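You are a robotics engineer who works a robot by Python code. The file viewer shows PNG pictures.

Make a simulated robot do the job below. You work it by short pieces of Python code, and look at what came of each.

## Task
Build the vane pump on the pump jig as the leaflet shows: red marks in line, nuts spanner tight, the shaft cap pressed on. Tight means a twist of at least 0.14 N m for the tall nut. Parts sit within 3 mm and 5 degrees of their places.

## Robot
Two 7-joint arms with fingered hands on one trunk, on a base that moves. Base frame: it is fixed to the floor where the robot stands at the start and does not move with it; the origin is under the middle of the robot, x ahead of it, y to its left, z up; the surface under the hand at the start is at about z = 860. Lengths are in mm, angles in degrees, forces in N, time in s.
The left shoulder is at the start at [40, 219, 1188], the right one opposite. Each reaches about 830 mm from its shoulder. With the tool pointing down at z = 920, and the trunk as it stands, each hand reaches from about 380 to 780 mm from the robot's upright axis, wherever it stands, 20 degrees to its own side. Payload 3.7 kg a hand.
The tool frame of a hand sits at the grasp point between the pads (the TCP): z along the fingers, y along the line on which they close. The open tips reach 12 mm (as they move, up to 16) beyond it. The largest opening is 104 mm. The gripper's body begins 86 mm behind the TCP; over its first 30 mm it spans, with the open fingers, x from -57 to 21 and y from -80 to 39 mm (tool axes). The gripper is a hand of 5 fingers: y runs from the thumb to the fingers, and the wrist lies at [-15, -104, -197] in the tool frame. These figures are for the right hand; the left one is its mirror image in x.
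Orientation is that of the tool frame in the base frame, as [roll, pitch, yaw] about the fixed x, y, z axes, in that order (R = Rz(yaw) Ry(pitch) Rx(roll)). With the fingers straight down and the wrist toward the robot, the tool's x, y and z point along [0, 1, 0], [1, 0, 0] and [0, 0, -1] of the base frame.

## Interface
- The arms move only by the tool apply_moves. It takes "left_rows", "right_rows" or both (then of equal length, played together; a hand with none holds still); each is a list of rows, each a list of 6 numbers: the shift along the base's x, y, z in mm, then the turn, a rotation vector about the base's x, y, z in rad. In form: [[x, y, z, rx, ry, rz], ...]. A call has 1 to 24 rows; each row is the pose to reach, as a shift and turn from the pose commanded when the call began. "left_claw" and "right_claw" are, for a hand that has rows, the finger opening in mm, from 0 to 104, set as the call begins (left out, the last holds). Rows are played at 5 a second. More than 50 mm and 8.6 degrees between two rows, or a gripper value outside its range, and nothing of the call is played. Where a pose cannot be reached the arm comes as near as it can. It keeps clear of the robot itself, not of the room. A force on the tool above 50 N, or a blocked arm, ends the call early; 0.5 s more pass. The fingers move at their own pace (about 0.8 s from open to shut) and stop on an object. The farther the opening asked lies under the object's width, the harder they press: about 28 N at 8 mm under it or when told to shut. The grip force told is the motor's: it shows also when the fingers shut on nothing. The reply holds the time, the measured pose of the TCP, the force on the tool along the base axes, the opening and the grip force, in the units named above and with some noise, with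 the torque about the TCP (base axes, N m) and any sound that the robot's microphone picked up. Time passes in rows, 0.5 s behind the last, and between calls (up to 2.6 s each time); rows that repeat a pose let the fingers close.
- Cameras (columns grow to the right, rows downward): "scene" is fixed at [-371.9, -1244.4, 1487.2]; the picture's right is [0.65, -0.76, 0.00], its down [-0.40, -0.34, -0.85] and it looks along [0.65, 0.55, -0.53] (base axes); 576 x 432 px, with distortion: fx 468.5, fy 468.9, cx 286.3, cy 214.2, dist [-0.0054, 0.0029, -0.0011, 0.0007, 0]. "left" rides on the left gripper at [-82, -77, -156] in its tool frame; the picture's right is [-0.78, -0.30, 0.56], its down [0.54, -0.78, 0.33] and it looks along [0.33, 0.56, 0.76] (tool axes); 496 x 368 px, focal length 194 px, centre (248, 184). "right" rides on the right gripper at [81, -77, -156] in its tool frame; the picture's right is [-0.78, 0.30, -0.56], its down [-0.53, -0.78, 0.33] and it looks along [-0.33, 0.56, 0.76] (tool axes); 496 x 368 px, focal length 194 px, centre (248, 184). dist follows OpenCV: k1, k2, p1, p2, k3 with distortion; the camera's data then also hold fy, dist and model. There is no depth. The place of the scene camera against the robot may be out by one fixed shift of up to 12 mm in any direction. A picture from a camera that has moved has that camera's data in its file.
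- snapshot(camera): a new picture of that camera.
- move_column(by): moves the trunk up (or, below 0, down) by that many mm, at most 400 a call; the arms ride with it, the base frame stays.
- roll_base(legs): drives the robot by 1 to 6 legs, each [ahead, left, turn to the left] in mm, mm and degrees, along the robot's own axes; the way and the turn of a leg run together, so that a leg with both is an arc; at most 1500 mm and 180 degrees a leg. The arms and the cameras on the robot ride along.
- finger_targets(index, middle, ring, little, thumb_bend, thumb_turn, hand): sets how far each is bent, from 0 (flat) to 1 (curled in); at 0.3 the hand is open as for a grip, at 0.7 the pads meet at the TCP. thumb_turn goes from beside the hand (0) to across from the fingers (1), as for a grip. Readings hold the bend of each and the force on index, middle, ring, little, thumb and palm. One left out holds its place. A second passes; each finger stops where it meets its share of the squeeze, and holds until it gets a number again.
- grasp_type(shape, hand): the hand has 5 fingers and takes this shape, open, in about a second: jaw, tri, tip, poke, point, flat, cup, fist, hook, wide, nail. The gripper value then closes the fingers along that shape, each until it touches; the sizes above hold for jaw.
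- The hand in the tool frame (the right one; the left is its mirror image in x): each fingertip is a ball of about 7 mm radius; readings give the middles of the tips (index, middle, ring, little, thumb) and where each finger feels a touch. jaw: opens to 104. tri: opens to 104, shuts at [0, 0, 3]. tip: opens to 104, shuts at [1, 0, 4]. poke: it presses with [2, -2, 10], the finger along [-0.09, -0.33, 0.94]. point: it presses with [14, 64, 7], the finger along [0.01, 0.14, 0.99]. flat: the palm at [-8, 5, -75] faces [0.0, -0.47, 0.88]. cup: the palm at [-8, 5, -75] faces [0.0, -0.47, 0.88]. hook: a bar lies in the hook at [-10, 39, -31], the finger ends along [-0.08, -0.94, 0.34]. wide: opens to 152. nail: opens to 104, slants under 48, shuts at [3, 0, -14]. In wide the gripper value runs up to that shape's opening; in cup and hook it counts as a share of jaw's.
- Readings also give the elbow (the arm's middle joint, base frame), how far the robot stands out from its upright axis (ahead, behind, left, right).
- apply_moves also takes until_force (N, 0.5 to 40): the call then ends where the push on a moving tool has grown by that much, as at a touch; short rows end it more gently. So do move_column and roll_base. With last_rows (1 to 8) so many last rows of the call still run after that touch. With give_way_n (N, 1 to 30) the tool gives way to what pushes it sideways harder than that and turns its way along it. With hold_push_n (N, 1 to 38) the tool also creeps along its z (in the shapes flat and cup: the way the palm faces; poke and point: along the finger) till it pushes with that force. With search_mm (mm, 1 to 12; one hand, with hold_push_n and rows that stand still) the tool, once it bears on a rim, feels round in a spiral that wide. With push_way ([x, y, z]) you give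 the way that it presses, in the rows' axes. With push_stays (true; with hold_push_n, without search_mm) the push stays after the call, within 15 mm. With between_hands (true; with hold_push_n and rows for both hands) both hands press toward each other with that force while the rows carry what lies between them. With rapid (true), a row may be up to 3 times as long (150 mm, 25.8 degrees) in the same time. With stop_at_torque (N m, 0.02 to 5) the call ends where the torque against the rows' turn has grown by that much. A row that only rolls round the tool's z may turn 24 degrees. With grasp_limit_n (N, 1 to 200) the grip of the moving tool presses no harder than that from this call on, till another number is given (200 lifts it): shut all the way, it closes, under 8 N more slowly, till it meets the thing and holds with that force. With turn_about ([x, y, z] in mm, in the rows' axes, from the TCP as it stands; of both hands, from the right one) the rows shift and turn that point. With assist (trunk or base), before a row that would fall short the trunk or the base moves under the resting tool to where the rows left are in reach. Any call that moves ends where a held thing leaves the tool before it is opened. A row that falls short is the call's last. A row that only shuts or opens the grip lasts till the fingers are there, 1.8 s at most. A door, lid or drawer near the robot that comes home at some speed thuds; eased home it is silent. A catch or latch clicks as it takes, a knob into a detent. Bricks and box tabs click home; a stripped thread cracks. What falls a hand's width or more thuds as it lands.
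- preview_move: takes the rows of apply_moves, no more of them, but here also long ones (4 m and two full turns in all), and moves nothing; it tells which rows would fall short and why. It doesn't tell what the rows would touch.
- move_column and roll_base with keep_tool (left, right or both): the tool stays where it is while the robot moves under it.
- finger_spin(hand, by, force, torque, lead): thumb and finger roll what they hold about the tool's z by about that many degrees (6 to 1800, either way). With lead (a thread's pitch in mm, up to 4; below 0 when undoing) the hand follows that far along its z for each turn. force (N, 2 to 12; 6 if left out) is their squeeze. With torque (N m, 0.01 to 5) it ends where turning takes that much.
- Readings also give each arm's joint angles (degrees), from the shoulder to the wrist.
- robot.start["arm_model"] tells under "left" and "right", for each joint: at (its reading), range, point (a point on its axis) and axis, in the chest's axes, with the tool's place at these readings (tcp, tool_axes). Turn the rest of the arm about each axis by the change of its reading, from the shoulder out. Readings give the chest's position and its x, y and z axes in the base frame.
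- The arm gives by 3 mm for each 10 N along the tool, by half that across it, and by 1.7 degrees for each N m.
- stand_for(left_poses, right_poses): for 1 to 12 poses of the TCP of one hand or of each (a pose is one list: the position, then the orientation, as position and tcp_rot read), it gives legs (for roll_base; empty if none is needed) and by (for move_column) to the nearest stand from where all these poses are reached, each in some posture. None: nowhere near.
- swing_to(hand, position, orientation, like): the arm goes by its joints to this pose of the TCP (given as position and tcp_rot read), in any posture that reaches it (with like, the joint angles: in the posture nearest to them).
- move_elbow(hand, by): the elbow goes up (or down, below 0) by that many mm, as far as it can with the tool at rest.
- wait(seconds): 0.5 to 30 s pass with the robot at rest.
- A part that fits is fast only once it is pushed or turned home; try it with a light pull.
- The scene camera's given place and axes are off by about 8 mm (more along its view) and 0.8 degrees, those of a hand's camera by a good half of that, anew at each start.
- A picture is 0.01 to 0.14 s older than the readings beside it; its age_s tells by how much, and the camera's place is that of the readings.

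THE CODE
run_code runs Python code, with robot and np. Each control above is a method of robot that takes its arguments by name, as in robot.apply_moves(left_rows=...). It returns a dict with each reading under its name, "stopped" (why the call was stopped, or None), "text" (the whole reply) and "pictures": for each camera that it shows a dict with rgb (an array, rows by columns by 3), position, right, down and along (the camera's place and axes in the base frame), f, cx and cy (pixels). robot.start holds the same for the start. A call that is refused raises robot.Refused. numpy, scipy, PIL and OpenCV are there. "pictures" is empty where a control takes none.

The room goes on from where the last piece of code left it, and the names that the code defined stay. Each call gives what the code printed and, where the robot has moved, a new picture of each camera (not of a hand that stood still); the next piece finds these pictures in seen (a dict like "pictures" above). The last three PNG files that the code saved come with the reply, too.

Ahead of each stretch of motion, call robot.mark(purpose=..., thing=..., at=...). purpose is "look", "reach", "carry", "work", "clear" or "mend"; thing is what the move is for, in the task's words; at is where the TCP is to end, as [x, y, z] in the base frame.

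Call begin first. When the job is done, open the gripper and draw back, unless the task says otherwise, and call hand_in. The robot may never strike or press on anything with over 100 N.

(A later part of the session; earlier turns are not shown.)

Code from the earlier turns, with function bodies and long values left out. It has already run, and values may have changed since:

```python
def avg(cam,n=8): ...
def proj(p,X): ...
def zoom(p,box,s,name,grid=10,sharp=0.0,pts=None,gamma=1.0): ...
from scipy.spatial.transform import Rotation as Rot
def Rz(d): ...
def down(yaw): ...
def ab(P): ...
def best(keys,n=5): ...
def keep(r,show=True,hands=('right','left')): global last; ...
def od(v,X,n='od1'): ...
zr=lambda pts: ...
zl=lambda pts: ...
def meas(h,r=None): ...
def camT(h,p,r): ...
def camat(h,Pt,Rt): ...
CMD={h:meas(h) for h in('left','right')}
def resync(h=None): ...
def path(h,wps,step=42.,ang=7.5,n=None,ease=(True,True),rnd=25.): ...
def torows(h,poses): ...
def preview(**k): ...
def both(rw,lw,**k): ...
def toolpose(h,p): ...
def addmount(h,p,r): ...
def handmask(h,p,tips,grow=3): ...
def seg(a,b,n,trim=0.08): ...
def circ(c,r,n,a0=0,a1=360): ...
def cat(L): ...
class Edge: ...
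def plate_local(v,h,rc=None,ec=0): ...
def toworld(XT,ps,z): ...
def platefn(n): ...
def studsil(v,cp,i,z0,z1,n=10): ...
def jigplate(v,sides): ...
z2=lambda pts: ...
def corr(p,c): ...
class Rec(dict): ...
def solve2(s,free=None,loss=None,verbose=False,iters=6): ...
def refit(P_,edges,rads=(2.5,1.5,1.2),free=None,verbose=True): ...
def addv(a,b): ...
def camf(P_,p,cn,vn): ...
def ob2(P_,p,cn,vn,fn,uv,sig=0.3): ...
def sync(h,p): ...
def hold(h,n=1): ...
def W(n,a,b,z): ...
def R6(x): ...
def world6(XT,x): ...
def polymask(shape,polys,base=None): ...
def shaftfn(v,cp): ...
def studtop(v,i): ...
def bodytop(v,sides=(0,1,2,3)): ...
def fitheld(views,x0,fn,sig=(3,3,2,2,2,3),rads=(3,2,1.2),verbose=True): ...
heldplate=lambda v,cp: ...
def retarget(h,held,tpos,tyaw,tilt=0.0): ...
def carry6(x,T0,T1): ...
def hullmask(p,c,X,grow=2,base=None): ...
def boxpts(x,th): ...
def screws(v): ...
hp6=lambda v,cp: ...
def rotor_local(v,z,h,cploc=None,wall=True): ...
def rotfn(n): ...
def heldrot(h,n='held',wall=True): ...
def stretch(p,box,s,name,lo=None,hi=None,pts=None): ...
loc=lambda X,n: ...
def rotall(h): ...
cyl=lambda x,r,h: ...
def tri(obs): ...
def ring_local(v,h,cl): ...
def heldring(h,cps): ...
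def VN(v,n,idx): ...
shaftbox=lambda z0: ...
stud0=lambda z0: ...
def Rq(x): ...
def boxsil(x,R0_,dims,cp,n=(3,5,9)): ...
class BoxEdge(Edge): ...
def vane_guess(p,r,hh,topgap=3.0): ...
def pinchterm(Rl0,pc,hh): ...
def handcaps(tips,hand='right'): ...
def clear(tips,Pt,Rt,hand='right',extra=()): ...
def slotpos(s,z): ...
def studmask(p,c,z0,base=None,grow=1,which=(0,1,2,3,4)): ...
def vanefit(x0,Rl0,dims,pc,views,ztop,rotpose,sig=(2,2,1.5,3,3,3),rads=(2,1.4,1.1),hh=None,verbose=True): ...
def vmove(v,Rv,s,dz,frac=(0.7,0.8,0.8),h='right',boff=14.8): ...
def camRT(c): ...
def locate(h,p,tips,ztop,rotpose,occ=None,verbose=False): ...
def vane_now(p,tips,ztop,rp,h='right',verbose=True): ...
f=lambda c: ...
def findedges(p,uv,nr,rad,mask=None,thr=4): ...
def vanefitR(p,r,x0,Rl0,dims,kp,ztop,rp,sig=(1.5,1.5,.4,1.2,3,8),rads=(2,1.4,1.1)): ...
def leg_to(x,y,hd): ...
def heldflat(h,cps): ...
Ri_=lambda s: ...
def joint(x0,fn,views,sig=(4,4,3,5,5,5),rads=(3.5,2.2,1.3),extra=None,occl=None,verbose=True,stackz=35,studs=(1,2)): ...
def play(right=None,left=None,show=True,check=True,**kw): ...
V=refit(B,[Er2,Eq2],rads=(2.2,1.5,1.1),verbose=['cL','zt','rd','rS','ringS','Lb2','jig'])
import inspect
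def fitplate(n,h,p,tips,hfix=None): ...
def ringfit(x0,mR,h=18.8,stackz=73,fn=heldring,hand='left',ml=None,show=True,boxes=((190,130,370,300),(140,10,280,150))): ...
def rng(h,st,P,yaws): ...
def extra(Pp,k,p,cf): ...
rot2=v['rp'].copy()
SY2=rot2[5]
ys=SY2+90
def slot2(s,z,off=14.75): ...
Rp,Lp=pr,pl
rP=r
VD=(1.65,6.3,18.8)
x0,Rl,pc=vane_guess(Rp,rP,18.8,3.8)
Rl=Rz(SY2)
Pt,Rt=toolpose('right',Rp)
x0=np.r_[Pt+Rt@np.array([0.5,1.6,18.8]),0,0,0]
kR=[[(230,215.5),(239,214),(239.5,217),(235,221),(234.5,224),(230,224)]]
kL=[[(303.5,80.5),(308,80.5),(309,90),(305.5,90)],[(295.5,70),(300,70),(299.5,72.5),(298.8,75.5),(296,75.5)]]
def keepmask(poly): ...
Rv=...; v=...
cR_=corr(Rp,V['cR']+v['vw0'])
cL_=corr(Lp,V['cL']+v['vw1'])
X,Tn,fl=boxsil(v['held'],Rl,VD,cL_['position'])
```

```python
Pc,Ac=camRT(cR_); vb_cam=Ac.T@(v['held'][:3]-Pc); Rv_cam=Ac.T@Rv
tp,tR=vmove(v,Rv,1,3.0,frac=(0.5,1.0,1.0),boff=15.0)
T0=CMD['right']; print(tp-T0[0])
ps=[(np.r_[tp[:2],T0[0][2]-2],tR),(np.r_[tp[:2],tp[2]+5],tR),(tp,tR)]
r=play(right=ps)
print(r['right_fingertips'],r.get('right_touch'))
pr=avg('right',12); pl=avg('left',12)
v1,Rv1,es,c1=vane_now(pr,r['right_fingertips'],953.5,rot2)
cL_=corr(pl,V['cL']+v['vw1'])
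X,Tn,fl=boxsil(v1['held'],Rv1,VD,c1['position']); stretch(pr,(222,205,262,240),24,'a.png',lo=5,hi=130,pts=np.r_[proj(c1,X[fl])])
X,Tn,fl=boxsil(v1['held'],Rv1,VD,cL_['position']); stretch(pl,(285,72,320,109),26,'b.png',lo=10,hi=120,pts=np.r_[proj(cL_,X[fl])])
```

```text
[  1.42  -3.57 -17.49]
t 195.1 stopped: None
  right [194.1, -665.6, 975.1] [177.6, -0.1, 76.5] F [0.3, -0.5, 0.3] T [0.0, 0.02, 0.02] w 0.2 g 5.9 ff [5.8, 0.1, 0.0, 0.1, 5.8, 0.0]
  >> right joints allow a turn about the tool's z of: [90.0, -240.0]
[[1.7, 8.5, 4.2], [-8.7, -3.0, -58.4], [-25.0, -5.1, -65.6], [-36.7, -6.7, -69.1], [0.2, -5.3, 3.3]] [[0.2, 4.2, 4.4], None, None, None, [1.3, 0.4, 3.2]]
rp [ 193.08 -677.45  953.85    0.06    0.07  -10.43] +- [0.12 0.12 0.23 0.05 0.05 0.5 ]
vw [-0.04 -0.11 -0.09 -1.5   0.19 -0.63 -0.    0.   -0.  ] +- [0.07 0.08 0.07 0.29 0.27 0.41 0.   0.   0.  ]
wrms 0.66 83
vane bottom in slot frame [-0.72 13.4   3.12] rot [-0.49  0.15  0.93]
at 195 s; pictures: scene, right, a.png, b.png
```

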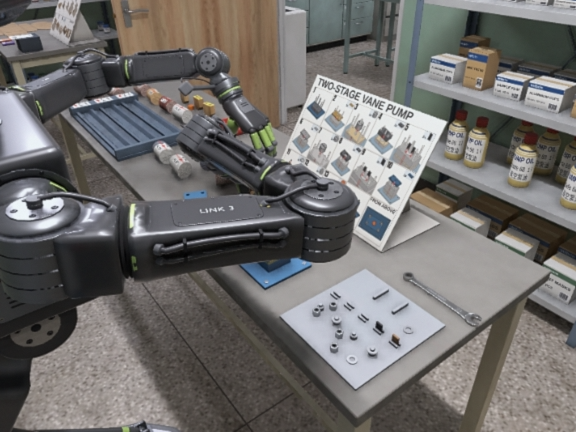

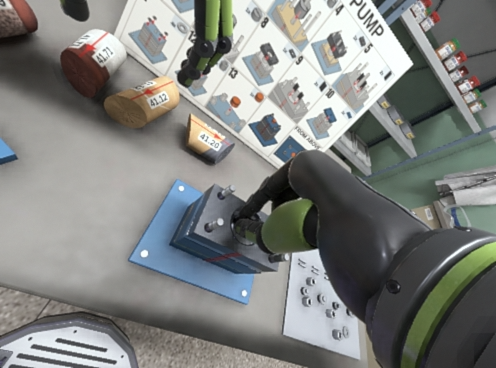

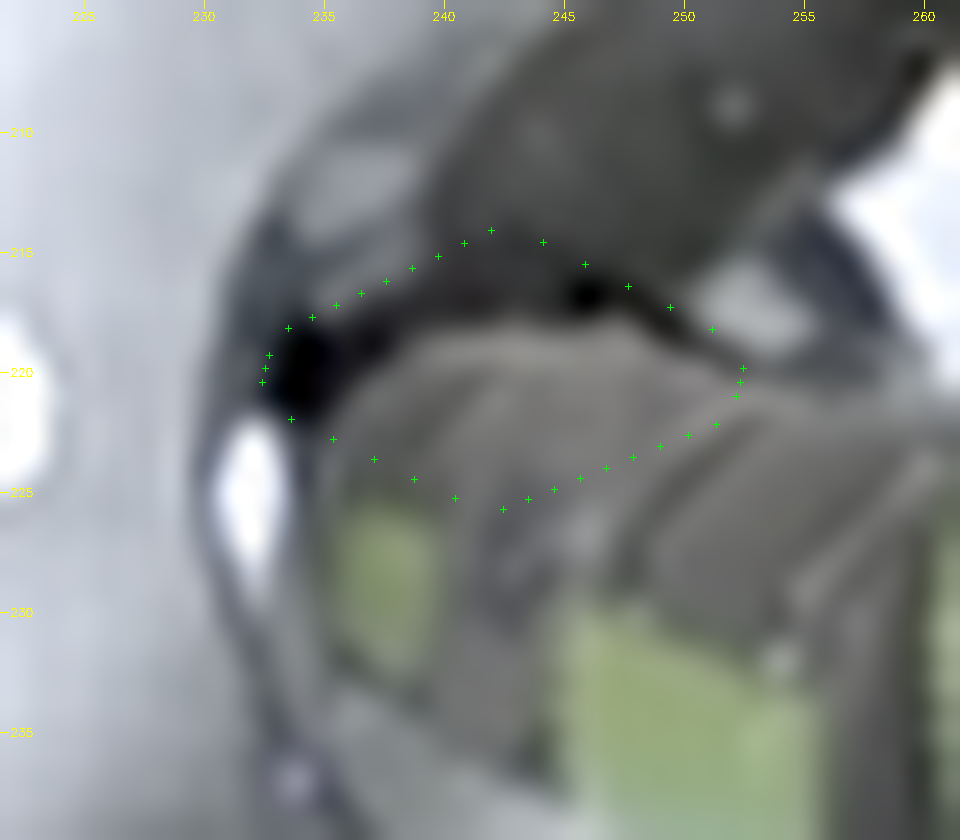

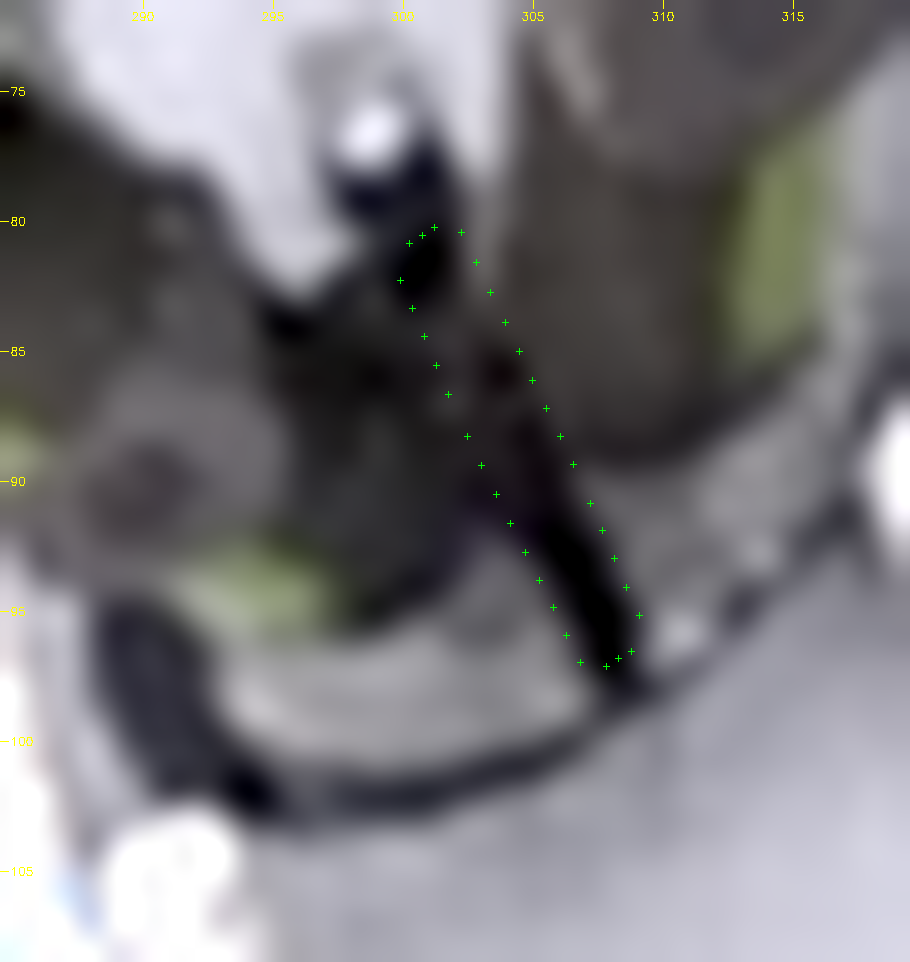

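```python
Pt,Rt=CMD['right']; Rs=Rz(v1['rp'][5])
tp=Pt+Rs@np.array([0.5,0.95,0])
ps=[(tp,Rt)]+[(tp+[0,0,-d],Rt) for d in (1.5,3,4.5,6,7.5,9)]
r=play(right=ps,until_force=2)
print(r['right_fingertips'],r.get('right_touch'))
pr=avg('right',12); pl=avg('left',12)
v1,Rv1,es,c1=vane_now(pr,r['right_fingertips'],953.5,rot2)
cL_=corr(pl,V['cL']+v['vw1'])
X,Tn,fl=boxsil(v1['held'],Rv1,VD,c1['position']); stretch(pr,(222,205,262,240),24,'a.png',lo=5,hi=130,pts=np.r_[proj(c1,X[fl])])
X,Tn,fl=boxsil(v1['held'],Rv1,VD,cL_['position']); stretch(pl,(285,72,320,109),26,'b.png',lo=10,hi=120,pts=np.r_[proj(cL_,X[fl])])
```

```text
t 197.0 stopped: stopped in row 7 (right hand): the force on the tool changed by as much as was asked; the commanded pose now lies on the row's line, as far along as the tool got
  right [195.9, -662.6, 968.6] [177.6, -0.1, 76.5] F [-0.5, -0.1, 0.2] T [-0.01, 0.02, -0.02] w 0.2 g 6.0 ff [5.9, 0.1, 0.0, 0.1, 6.9, 0.0]
  >> right joints allow a turn about the tool's z of: [90.0, -240.0] | stopped in row 7 (right hand): the force on the tool changed by as much as was asked; the commanded pose now lies on the row's line, as far along as the tool got
[[1.7, 8.5, 4.2], [-8.7, -3.0, -58.4], [-25.0, -5.1, -65.6], [-36.7, -6.7, -69.1], [0.2, -5.3, 3.3]] [[1.9, 3.9, 3.3], None, None, None, [1.3, -0.9, 3.8]]
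rp [ 193.04 -677.44  953.78    0.06    0.07  -10.43] +- [0.12 0.12 0.25 0.05 0.05 0.5 ]
vw [-0.1  -0.11 -0.07 -0.91  0.29 -0.12 -0.    0.   -0.  ] +- [0.07 0.08 0.07 0.28 0.27 0.4  0.   0.   0.  ]
wrms 0.604 78
vane bottom in slot frame [ 1.84 15.38 -3.44] rot [-0.63  0.26  0.95]
at 197 s; pictures: scene, right, a.png, b.png
```

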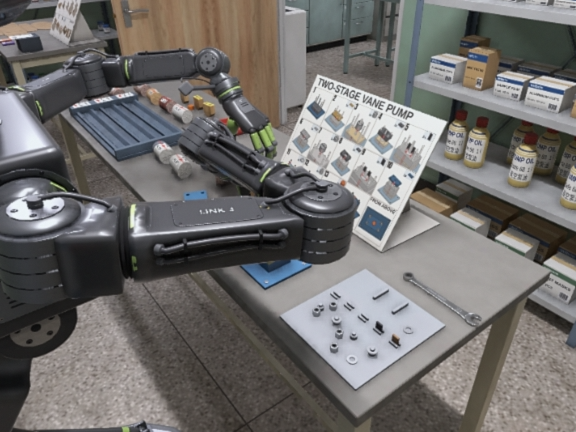

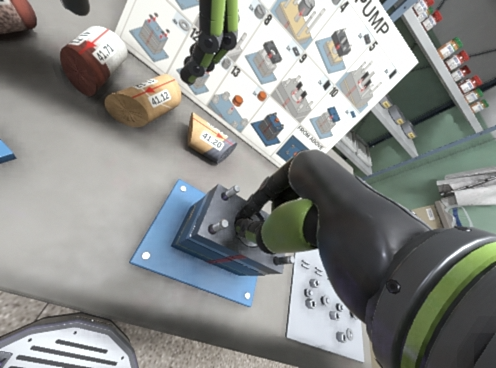

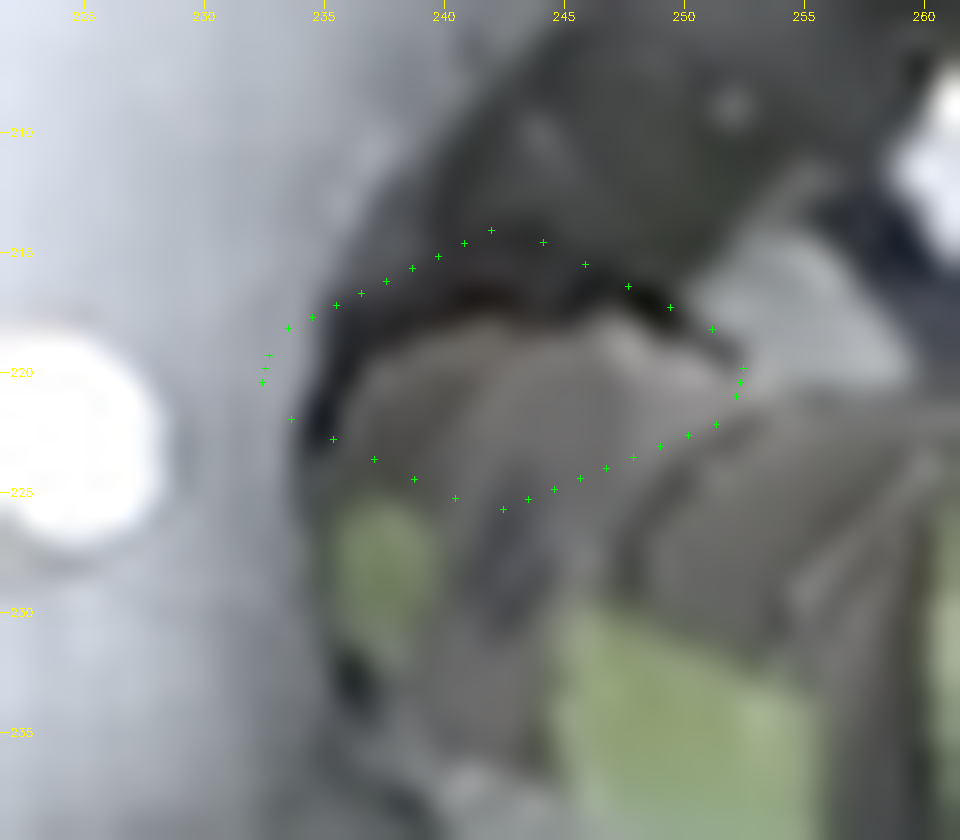

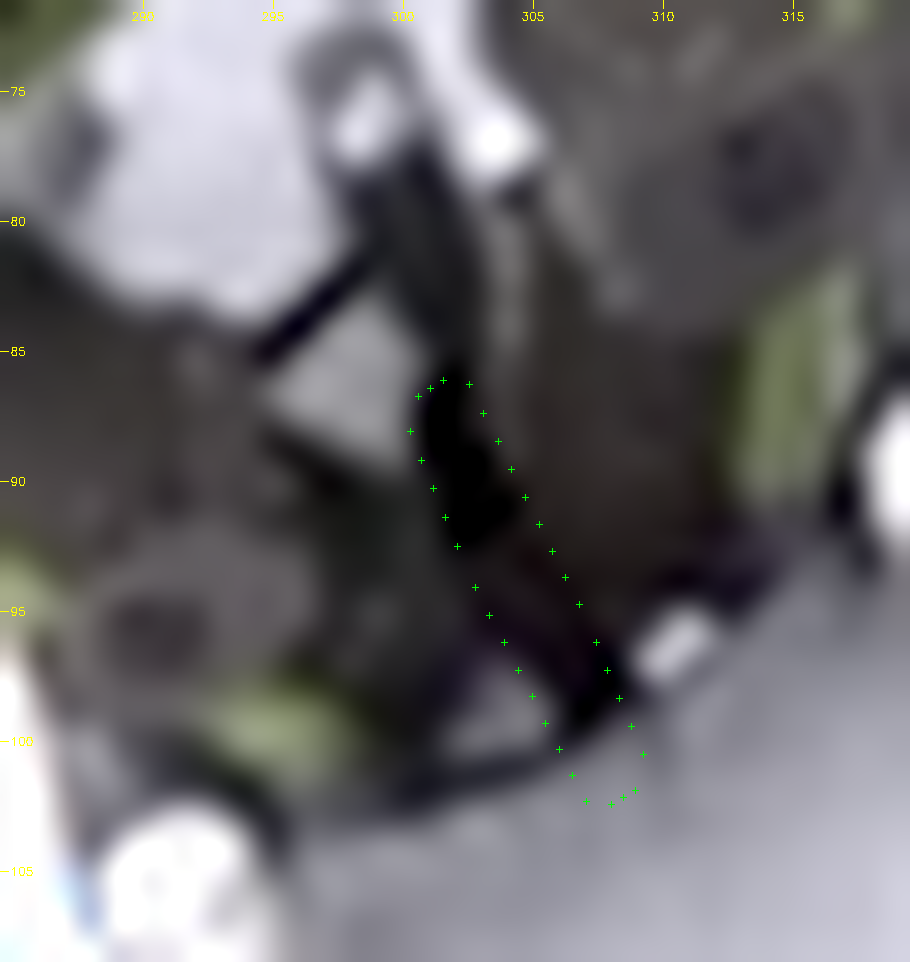

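```python
sync('right',pr); Pt,Rt=CMD['right']
tp=Pt+Rs@np.array([-0.7,-0.3,0])
ps=[(tp+[0,0,-d],Rt) for d in (0.3,1.5,2.7,3.7)]
r=play(right=ps,until_force=2.5)
print(r['right_fingertips'],r.get('right_touch'))
pr=avg('right',12); pl=avg('left',12)
v1,Rv1,es,c1=vane_now(pr,r['right_fingertips'],953.5,rot2)
cL_=corr(pl,V['cL']+v['vw1'])
X,Tn,fl=boxsil(v1['held'],Rv1,VD,cL_['position']); stretch(pl,(285,72,320,109),26,'b.png',lo=10,hi=120,pts=np.r_[proj(cL_,X[fl])])
```

```text
sync right [ 196.98 -663.22  968.77] [177.52  -0.15  76.43]
t 198.4 stopped: stopped in row 4 (right hand): the force on the tool changed by as much as was asked; the commanded pose now lies on the row's line, as far along as the tool got
  right [194.6, -664.0, 967.9] [177.6, -0.1, 76.5] F [0.9, -0.6, -0.1] T [-0.03, -0.05, 0.0] w 1.0 g 6.0 ff [5.9, 0.1, 0.1, 0.1, 7.8, 0.0]
  >> right joints allow a turn about the tool's z of: [90.0, -240.0] | stopped in row 4 (right hand): the force on the tool changed by as much as was asked; the commanded pose now lies on the row's line, as far along as the tool got
[[1.7, 8.5, 4.2], [-8.7, -3.0, -58.4], [-25.0, -5.1, -65.6], [-36.7, -6.7, -69.1], [1.4, -5.9, 2.8]] [[2.0, 4.4, 2.3], None, None, None, [2.4, -1.6, 4.4]]
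rp [ 193.04 -677.44  953.78    0.06    0.07  -10.43] +- [0.12 0.12 0.25 0.05 0.05 0.5 ]
vw [-0.06 -0.09 -0.03 -1.2   0.17 -0.74 -0.    0.   -0.  ] +- [0.07 0.08 0.07 0.28 0.26 0.4  0.   0.   0.  ]
wrms 0.574 78
vane bottom in slot frame [ 1.57 15.14 -3.85] rot [-0.59  0.26  0.89]
at 198 s; pictures: scene, b.png
```

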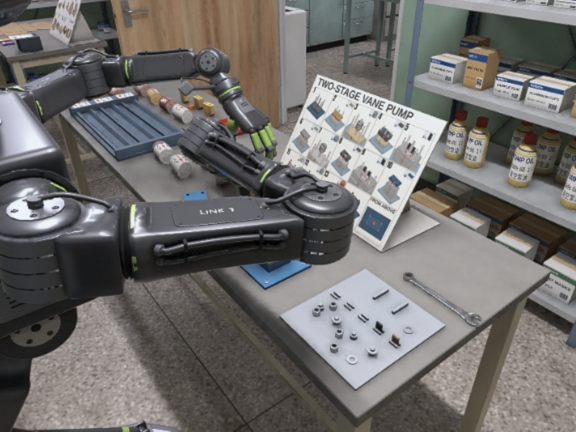

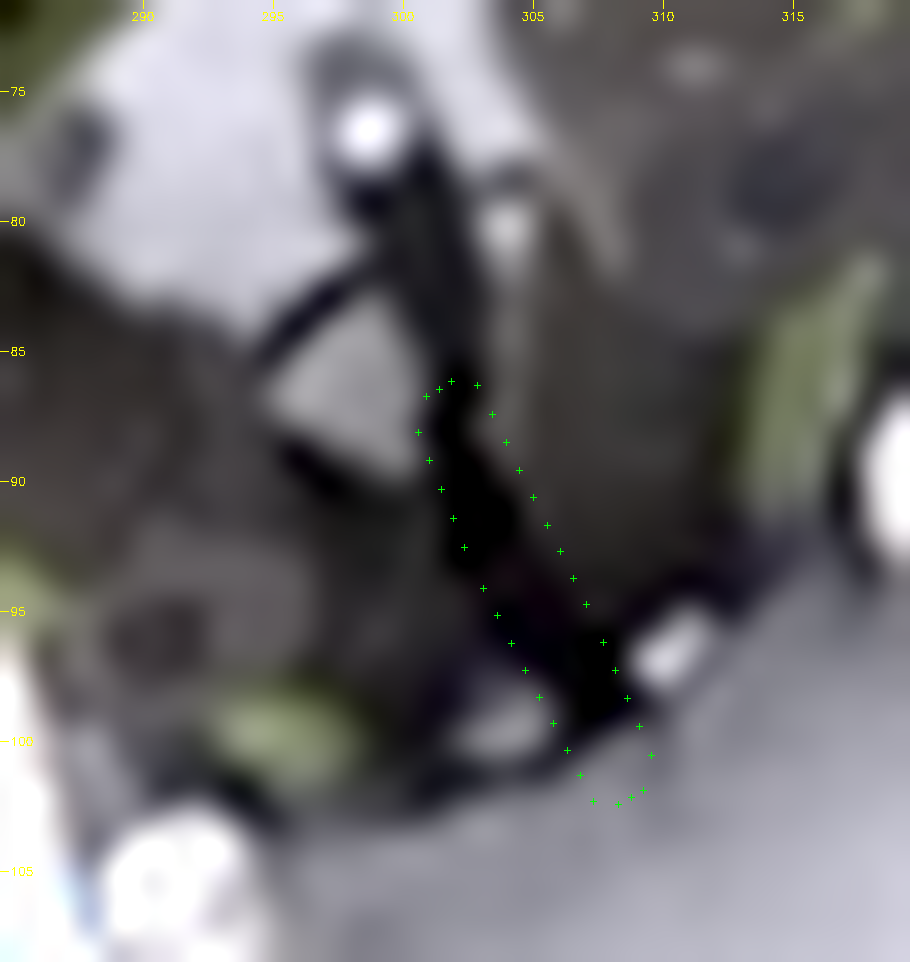

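```python
Pt,Rt=CMD['right']
robot.mark(purpose='clear',thing='short vane',at=[float(Pt[0]),float(Pt[1]),1010.])
r=play(right=[(Pt+Rs@np.array([-0.5,0,0]),Rt)]*2,right_claw=12)
print(r['right_fingertips'],r.get('right_touch'))
pr=avg('right',12); pl=avg('left',12)
stretch(pr,(222,205,262,240),24,'a.png',lo=5,hi=150); stretch(pl,(285,72,320,109),26,'b.png',lo=10,hi=140)
```

```text
t 199.8 stopped: None
  right [194.6, -663.4, 967.4] [177.6, -0.1, 76.5] F [0.3, -0.6, 2.2] T [0.02, 0.0, -0.01] w 10.7 g 0.0 ff [0.1, 0.0, 0.0, 0.0, 1.7, 0.0]
  >> right joints allow a turn about the tool's z of: [90.0, -240.0]
[[0.4, 12.1, 4.2], [-8.7, -3.0, -58.4], [-25.0, -5.1, -65.6], [-36.7, -6.7, -69.1], [1.1, -11.4, 2.1]] [None, None, None, None, [4.0, -14.0, 11.8]]
at 200 s; pictures: scene, right, a.png, b.png
```

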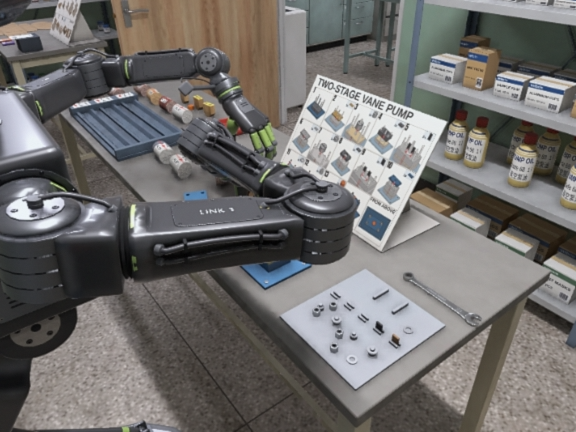

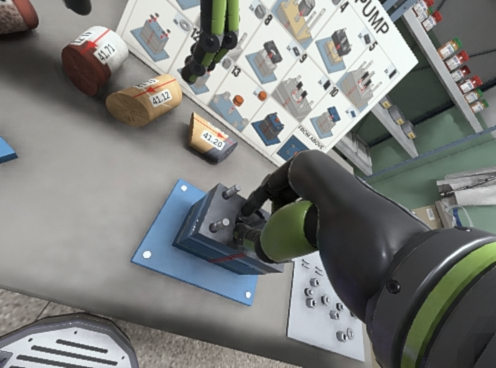

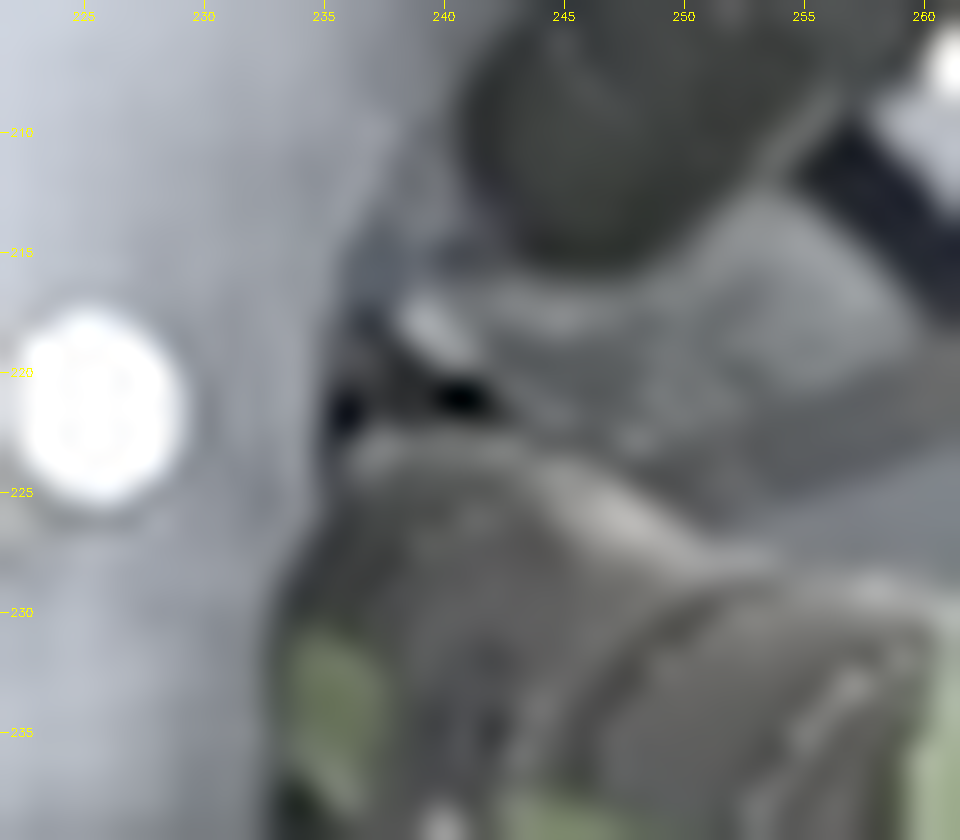

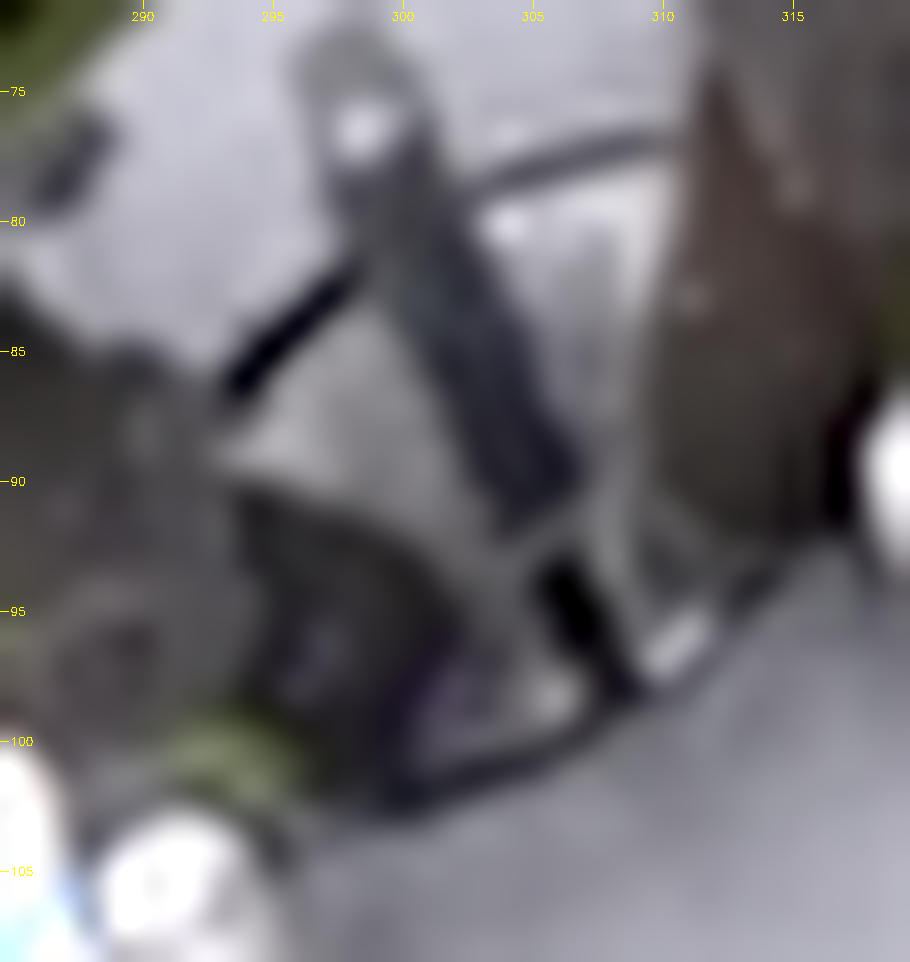

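```python
Pt,Rt=CMD['right']
y4=V['v4'][2]+90; R4_=down(y4); pk=np.r_[V['v4'][:2],884.2]-R4_[:,0]*1.2
wps=[(np.r_[Pt[:2],1010],None),(np.array([184,-790,1010.]),y4),(np.r_[pk[:2],925],y4),(pk+[0,0,2],y4)]
ps=[(Pt+[0,0,6],Rt)]+path('right',wps,step=42,rnd=12)+[(pk,R4_)]
for p_,R_ in ps: print(np.round(p_),end=' ')
robot.mark(purpose='reach',thing='short vane',at=pk.tolist())
r=play(right=ps,right_claw=15)
pr=avg('right',12); pl=avg('left',12); print(toolpose('right',pr)[0], r['right_fingertips'])
c=corr(pr,V['cR']); Rq2=pr
zoom(pr,(205,190,275,260),14,'a.png',gamma=0.7,sharp=0.4,pts=proj(c,VN(V,'v4',[0,1,2,3]))); stretch(pl,(280,60,330,115),18,'b.png',lo=10,hi=220)
```

```text
[ 194. -664.  974.] [ 194. -664.  986.] [ 193. -676. 1010.] [ 190. -716. 1010.] [ 187. -755. 1010.] [ 183. -795. 1007.] [ 180. -831.  991.] [ 176. -867.  975.] [ 172. -903.  958.] [ 168. -939.  942.] [ 165. -974.  923.] [ 164. -977.  898.] [ 164. -977.  886.] [ 164. -977.  884.] t 203.6 stopped: None
  right [165.4, -976.5, 884.8] [-180.0, -0.4, 80.1] F [-0.3, -0.3, -0.3] T [-0.01, -0.02, -0.02] w 13.5 g 0.1 ff [0.0, 0.1, 0.0, 0.0, 0.0, 0.0]
  >> right joints allow a turn about the tool's z of: [140.0, -190.0]
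[ 165.01 -975.14  885.71] [[1.0, 14.0, 4.3], [-7.9, -3.7, -48.6], [-25.3, -7.8, -55.1], [-36.0, -8.9, -62.1], [0.0, -16.2, 3.2]]
at 204 s; pictures: scene, right, a.png, b.png
```

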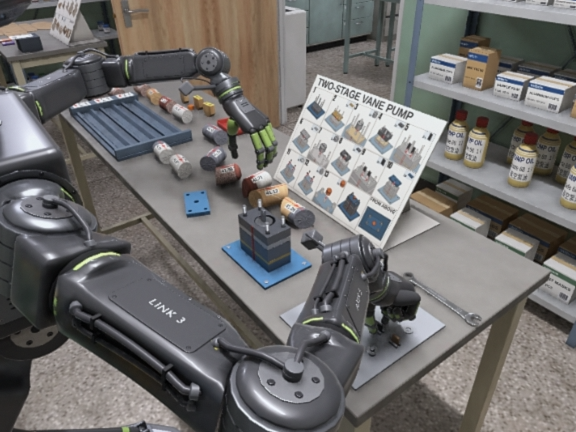

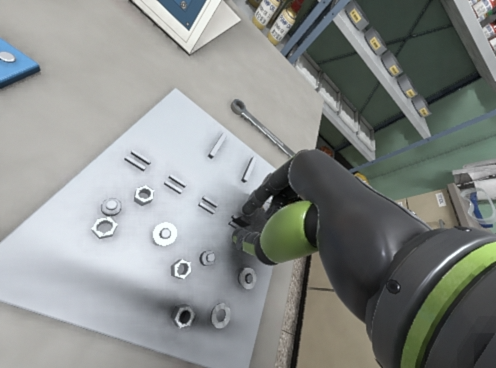

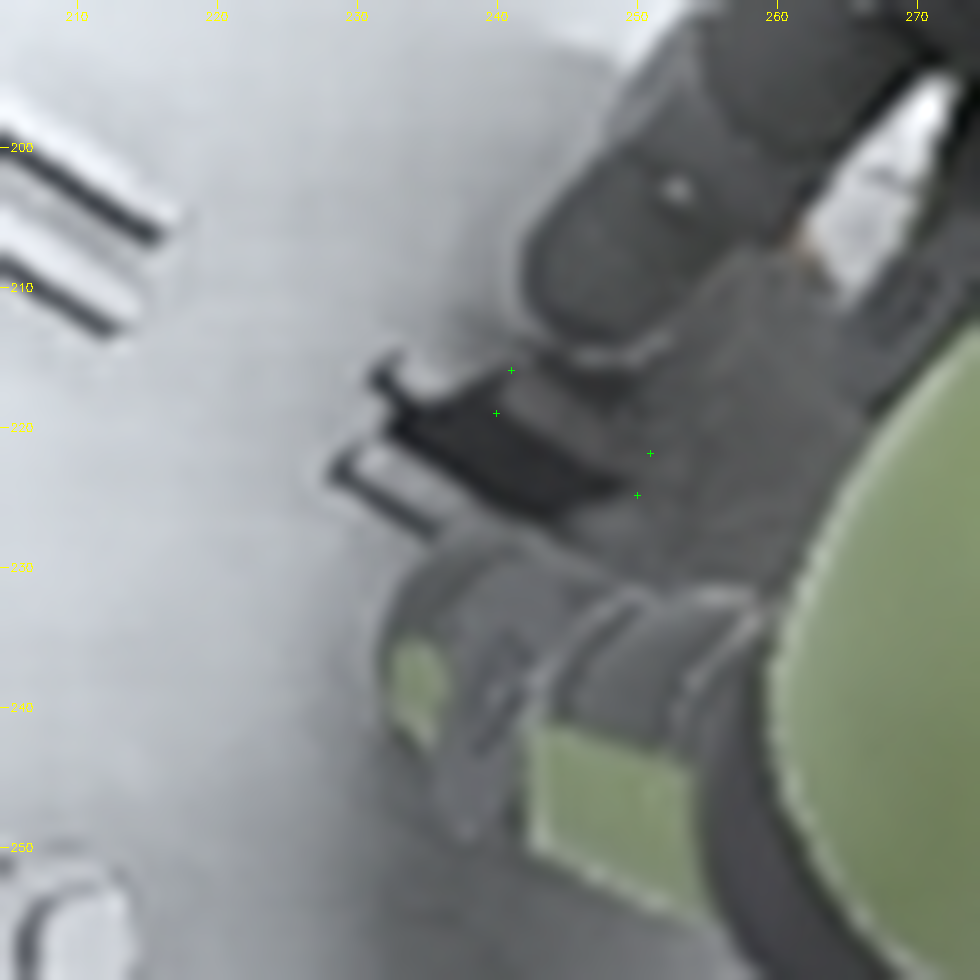

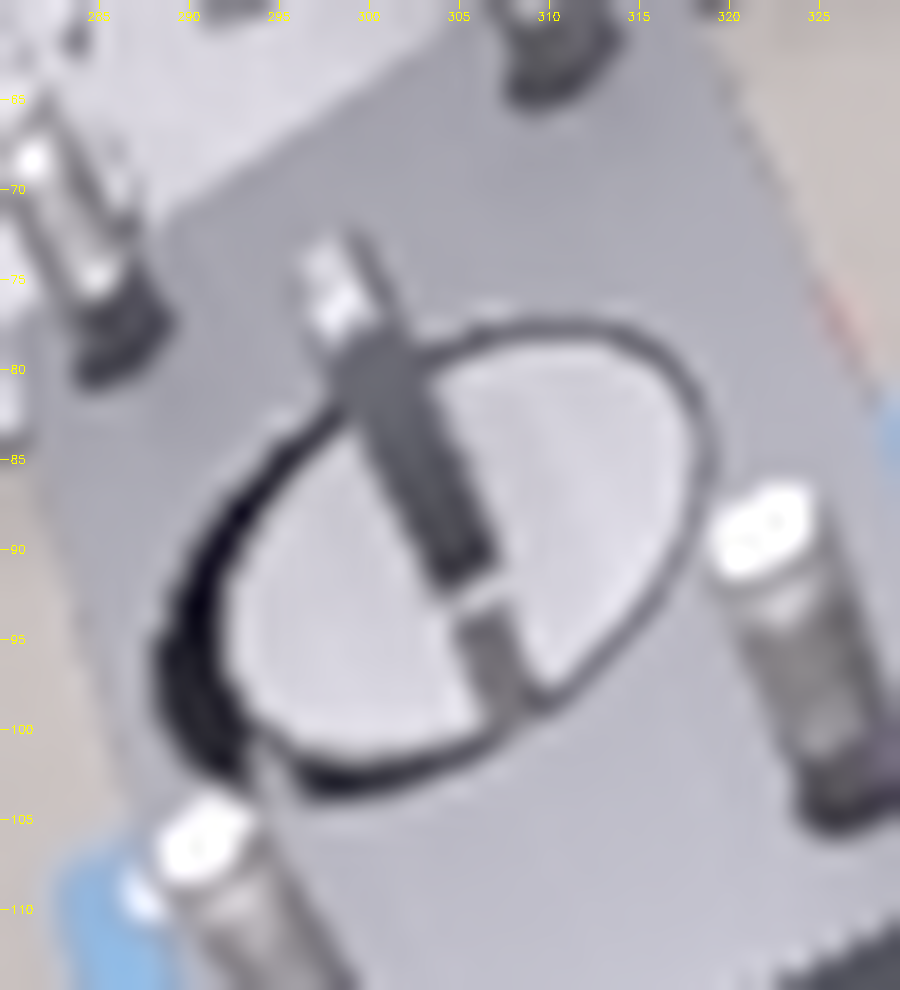

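```python
sync('right',pr)
Pt,Rt=CMD['right']; Pq=Pt+Rt@np.array([-0.2,-0.7,1.2])
r=play(right=[(Pq,Rt)]*4,right_claw=0,grasp_limit_n=6)
print(r['right_fingertips'],r.get('right_touch'))
pr=avg('right',12); c=corr(pr,V['cR']); Pt,Rt=toolpose('right',pr); print(Pt, Rt.T@(VN(V,'v4',['c'])[0]-Pt))
zoom(pr,(205,190,275,260),14,'a.png',gamma=0.6,sharp=0.4,pts=proj(c,VN(V,'v4',[0,1,2,3])))
```

```text
sync right [ 165.01 -975.14  885.71] [-179.96   -0.3    80.18]
t 204.8 stopped: None
  right [166.3, -976.0, 883.1] [179.9, -0.4, 80.1] F [1.4, -0.1, 0.7] T [-0.03, -0.04, -0.05] w 0.1 g 6.2 ff [9.5, 0.0, 0.0, 0.0, 6.8, 0.1]
  >> right joints allow a turn about the tool's z of: [140.0, -190.0]
[[1.7, 4.3, 4.4], [-8.4, -4.4, -50.9], [-25.1, -6.7, -58.6], [-36.1, -7.3, -65.5], [-0.2, -10.5, 3.2]] [[3.0, 0.1, 5.2], None, None, None, [0.1, -3.9, 3.0]]
[ 165.18 -975.66  883.73] [ 0.12 -0.63 -0.03]
at 205 s; pictures: scene, right, a.png
```

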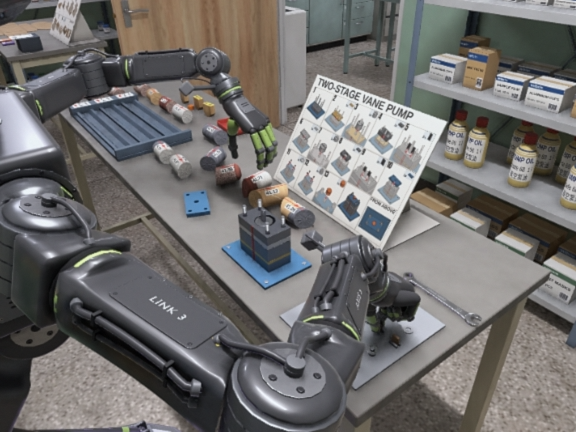

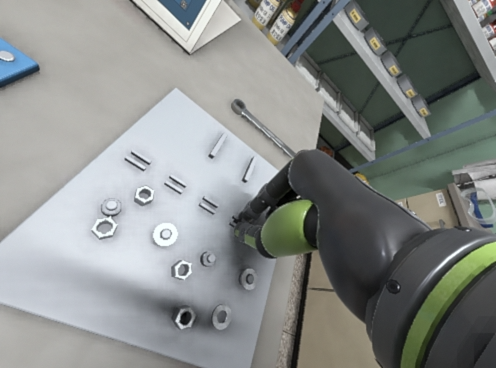

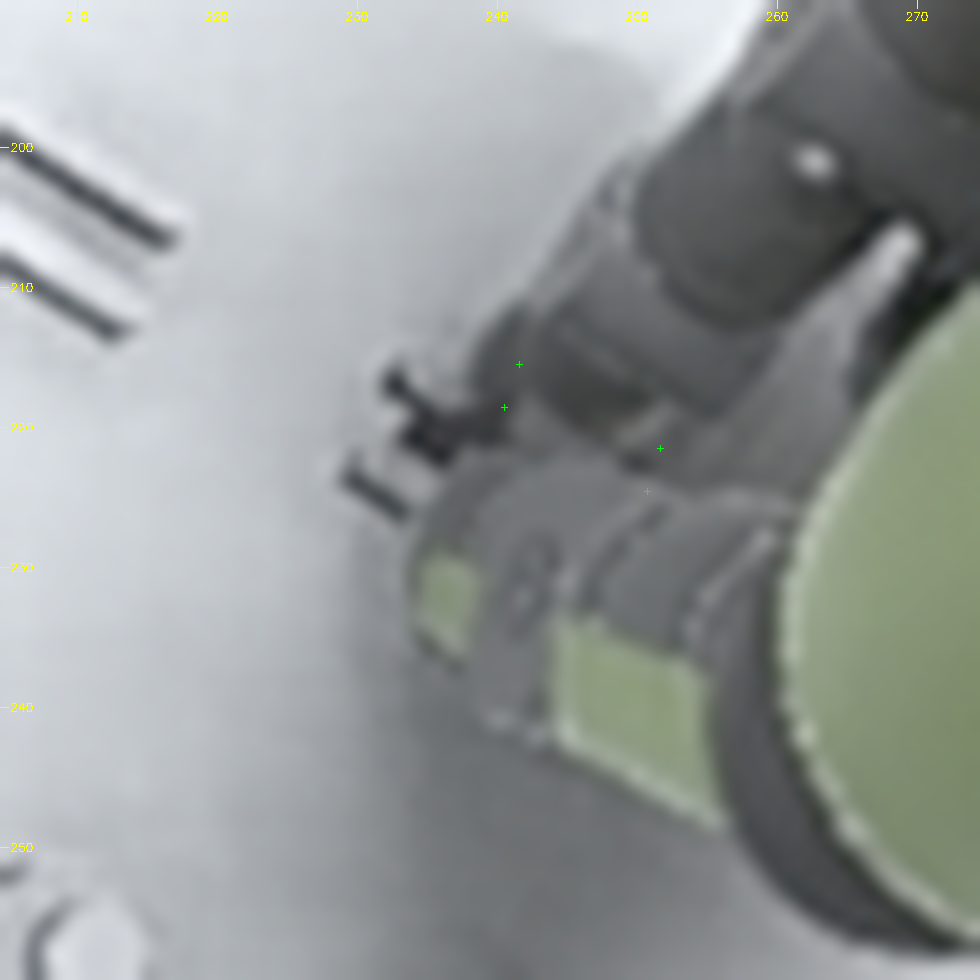

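```python
Pt,Rt=CMD['right']; Pq=Pt+Rt@np.array([0,1.8,0])
Rs_t=down(SY2+90-3)
tg=slot2(-1,992,17.0)-Rs_t@np.array([0.3,-2.5,0])
wps=[(np.r_[Pq[:2],915],None),(np.array([180,-800,1010.]),ys-3),(np.r_[tg[:2],1016],ys-3),(tg,ys-3)]
sv=CMD['right']; CMD['right']=(Pq+[0,0,4],Rt); ps=path('right',wps,step=40,rnd=12); CMD['right']=sv
ps=[(Pq+[0,0,0.5],Rt),(Pq+[0,0,4],Rt)]+ps
robot.mark(purpose='carry',thing='short vane',at=[float(tg[0]),float(tg[1]),968.])
r=play(right=ps); rP=r
print(r['right_fingertips'],r.get('right_touch'))
Rp=avg('right',12); Lp=avg('left',12)
x0,Rl,pc=vane_guess(Rp,rP,18.8,3.8)
print(x0,np.degrees(Rot.from_matrix(Rz(SY2).T@Rl).as_rotvec()))
cR_=corr(Rp,V['cR']); cL_=corr(Lp,V['cL'])
X,Tn,fl=boxsil(x0,Rl,VD,cR_['position']); stretch(Rp,(222,205,262,240),24,'a.png',lo=5,hi=170,pts=proj(cR_,X[fl]))
X,Tn,fl=boxsil(x0,Rl,VD,cL_['position']); stretch(Lp,(278,52,318,92),24,'b.png',lo=10,hi=150,pts=proj(cL_,X[fl]))
```

```text
t 208.6 stopped: None
  right [192.7, -694.8, 987.9] [179.9, 0.0, 77.0] F [-0.3, 0.4, -0.3] T [0.01, 0.02, 0.01] w 0.1 g 6.0 ff [7.2, 0.1, 0.0, 0.0, 7.3, 0.1]
  >> right joints allow a turn about the tool's z of: [120.0, -240.0]
[[1.4, 4.4, 3.9], [-8.5, -3.4, -59.0], [-25.0, -4.5, -64.2], [-37.0, -5.0, -70.9], [-0.2, -10.5, 3.2]] [[1.5, 0.4, 4.3], None, None, None, [1.1, -4.3, 3.3]]
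[ 188.12 -693.24  970.92    0.      0.      0.  ] [-0.16  2.55  3.45]
at 209 s; pictures: scene, right, a.png, b.png
```

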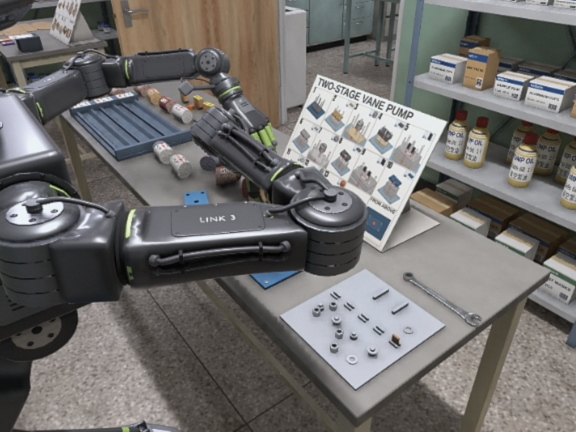

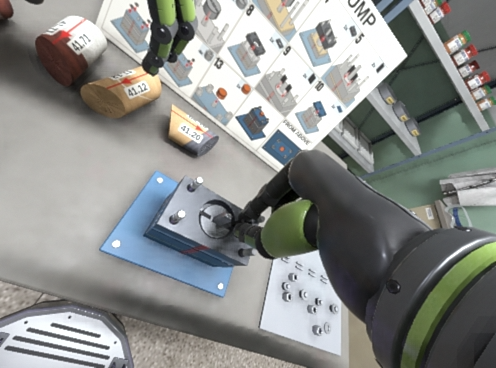

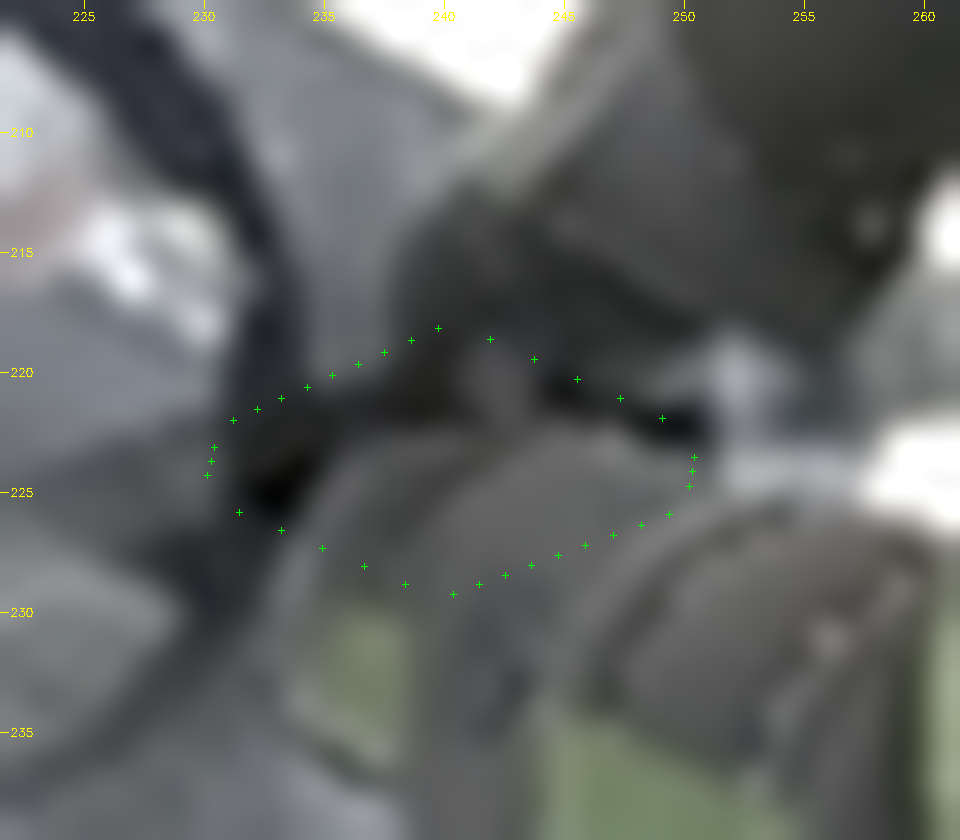

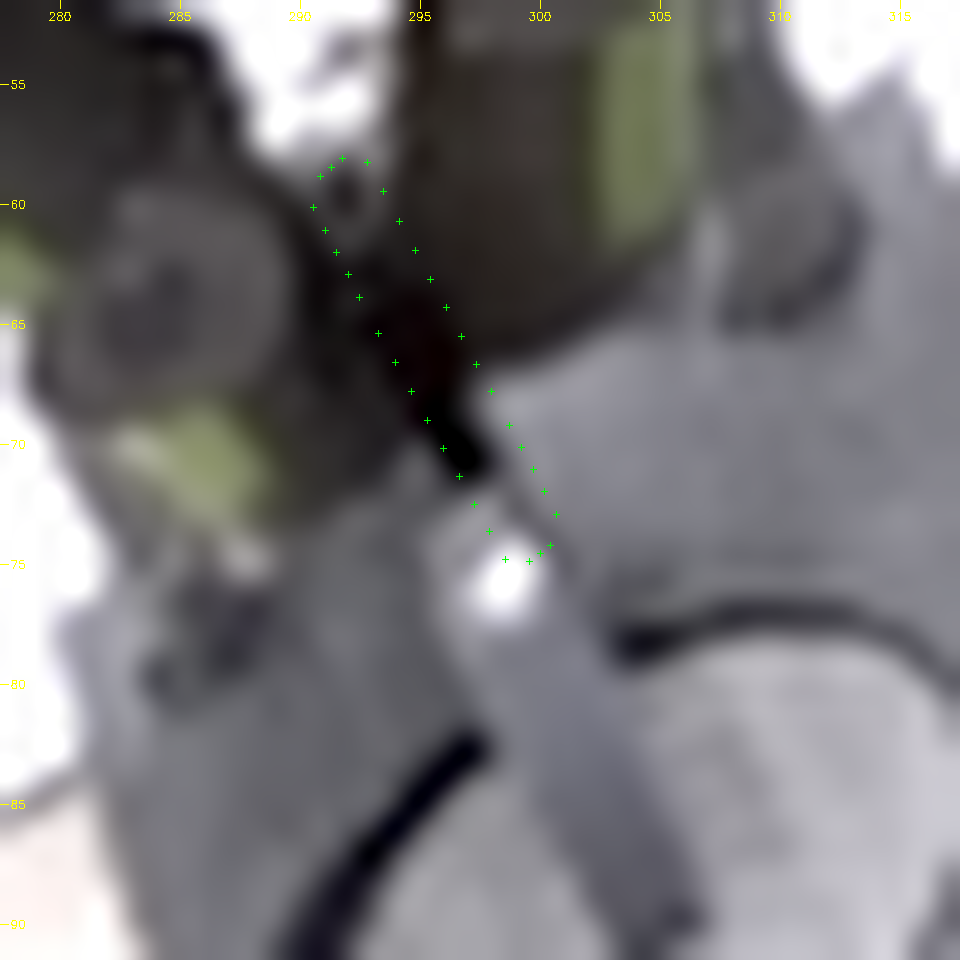

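```python
kR=[[(233.5,218.5),(238,217.5),(238,222),(233.5,223)],[(250.2,220),(253,220),(253,224),(250.2,224)]]
kL=[[(297,67.5),(300,67.5),(300.5,71),(297.8,71)],[(293.8,69),(295.5,68.5),(296.8,71.5),(294.5,72)],[(289.5,56),(293,56),(293,59),(289.5,59.5)]]
v,Rv,ev=vanefit(x0,Rl,VD,pc,[('right',Rp,rP['right_fingertips'],kR),('left',Lp,rP['left_fingertips'],kL)],953.5,rot2,sig=(2,2,0.8,2,3,3))
cR_=corr(Rp,V['cR']+v['vw0']); cL_=corr(Lp,V['cL']+v['vw1'])
X,Tn,fl=boxsil(v['held'],Rl,VD,cR_['position']); stretch(Rp,(205,200,262,240),17,'a.png',lo=5,hi=170,pts=np.r_[proj(cR_,X[fl]),proj(cR_,world6(rotor_local(v,0,0),v['rp'])[0])])
X,Tn,fl=boxsil(v['held'],Rl,VD,cL_['position']); stretch(Lp,(278,52,318,92),24,'b.png',lo=10,hi=150,pts=np.r_[proj(cL_,X[fl]),proj(cL_,world6(rotor_local(v,0,0),v['rp'])[0])])
```

```text
held [ 188.71 -694.4   970.66   -0.07   -0.66    1.85] +- [0.23 0.51 0.44 1.78 1.17 1.47]
rp [ 193.13 -677.64  953.95    0.07    0.07  -11.89] +- [0.14 0.17 0.33 0.1  0.1  0.57]
vw0 [ 0.02 -0.03 -0.04 -0.28  0.3   0.38  0.    0.   -0.  ] +- [0.05 0.05 0.06 0.22 0.21 0.29 0.   0.   0.  ]
vw1 [ 0.    0.03 -0.06  0.09  0.04  0.17  0.   -0.    0.  ] +- [0.05 0.05 0.06 0.26 0.27 0.32 0.   0.   0.  ]
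wrms 0.574 224
vane bottom in slot frame [ -0.87 -17.32  16.71] rot [-0.2   1.87  6.76]
at 209 s; pictures: a.png, b.png
```

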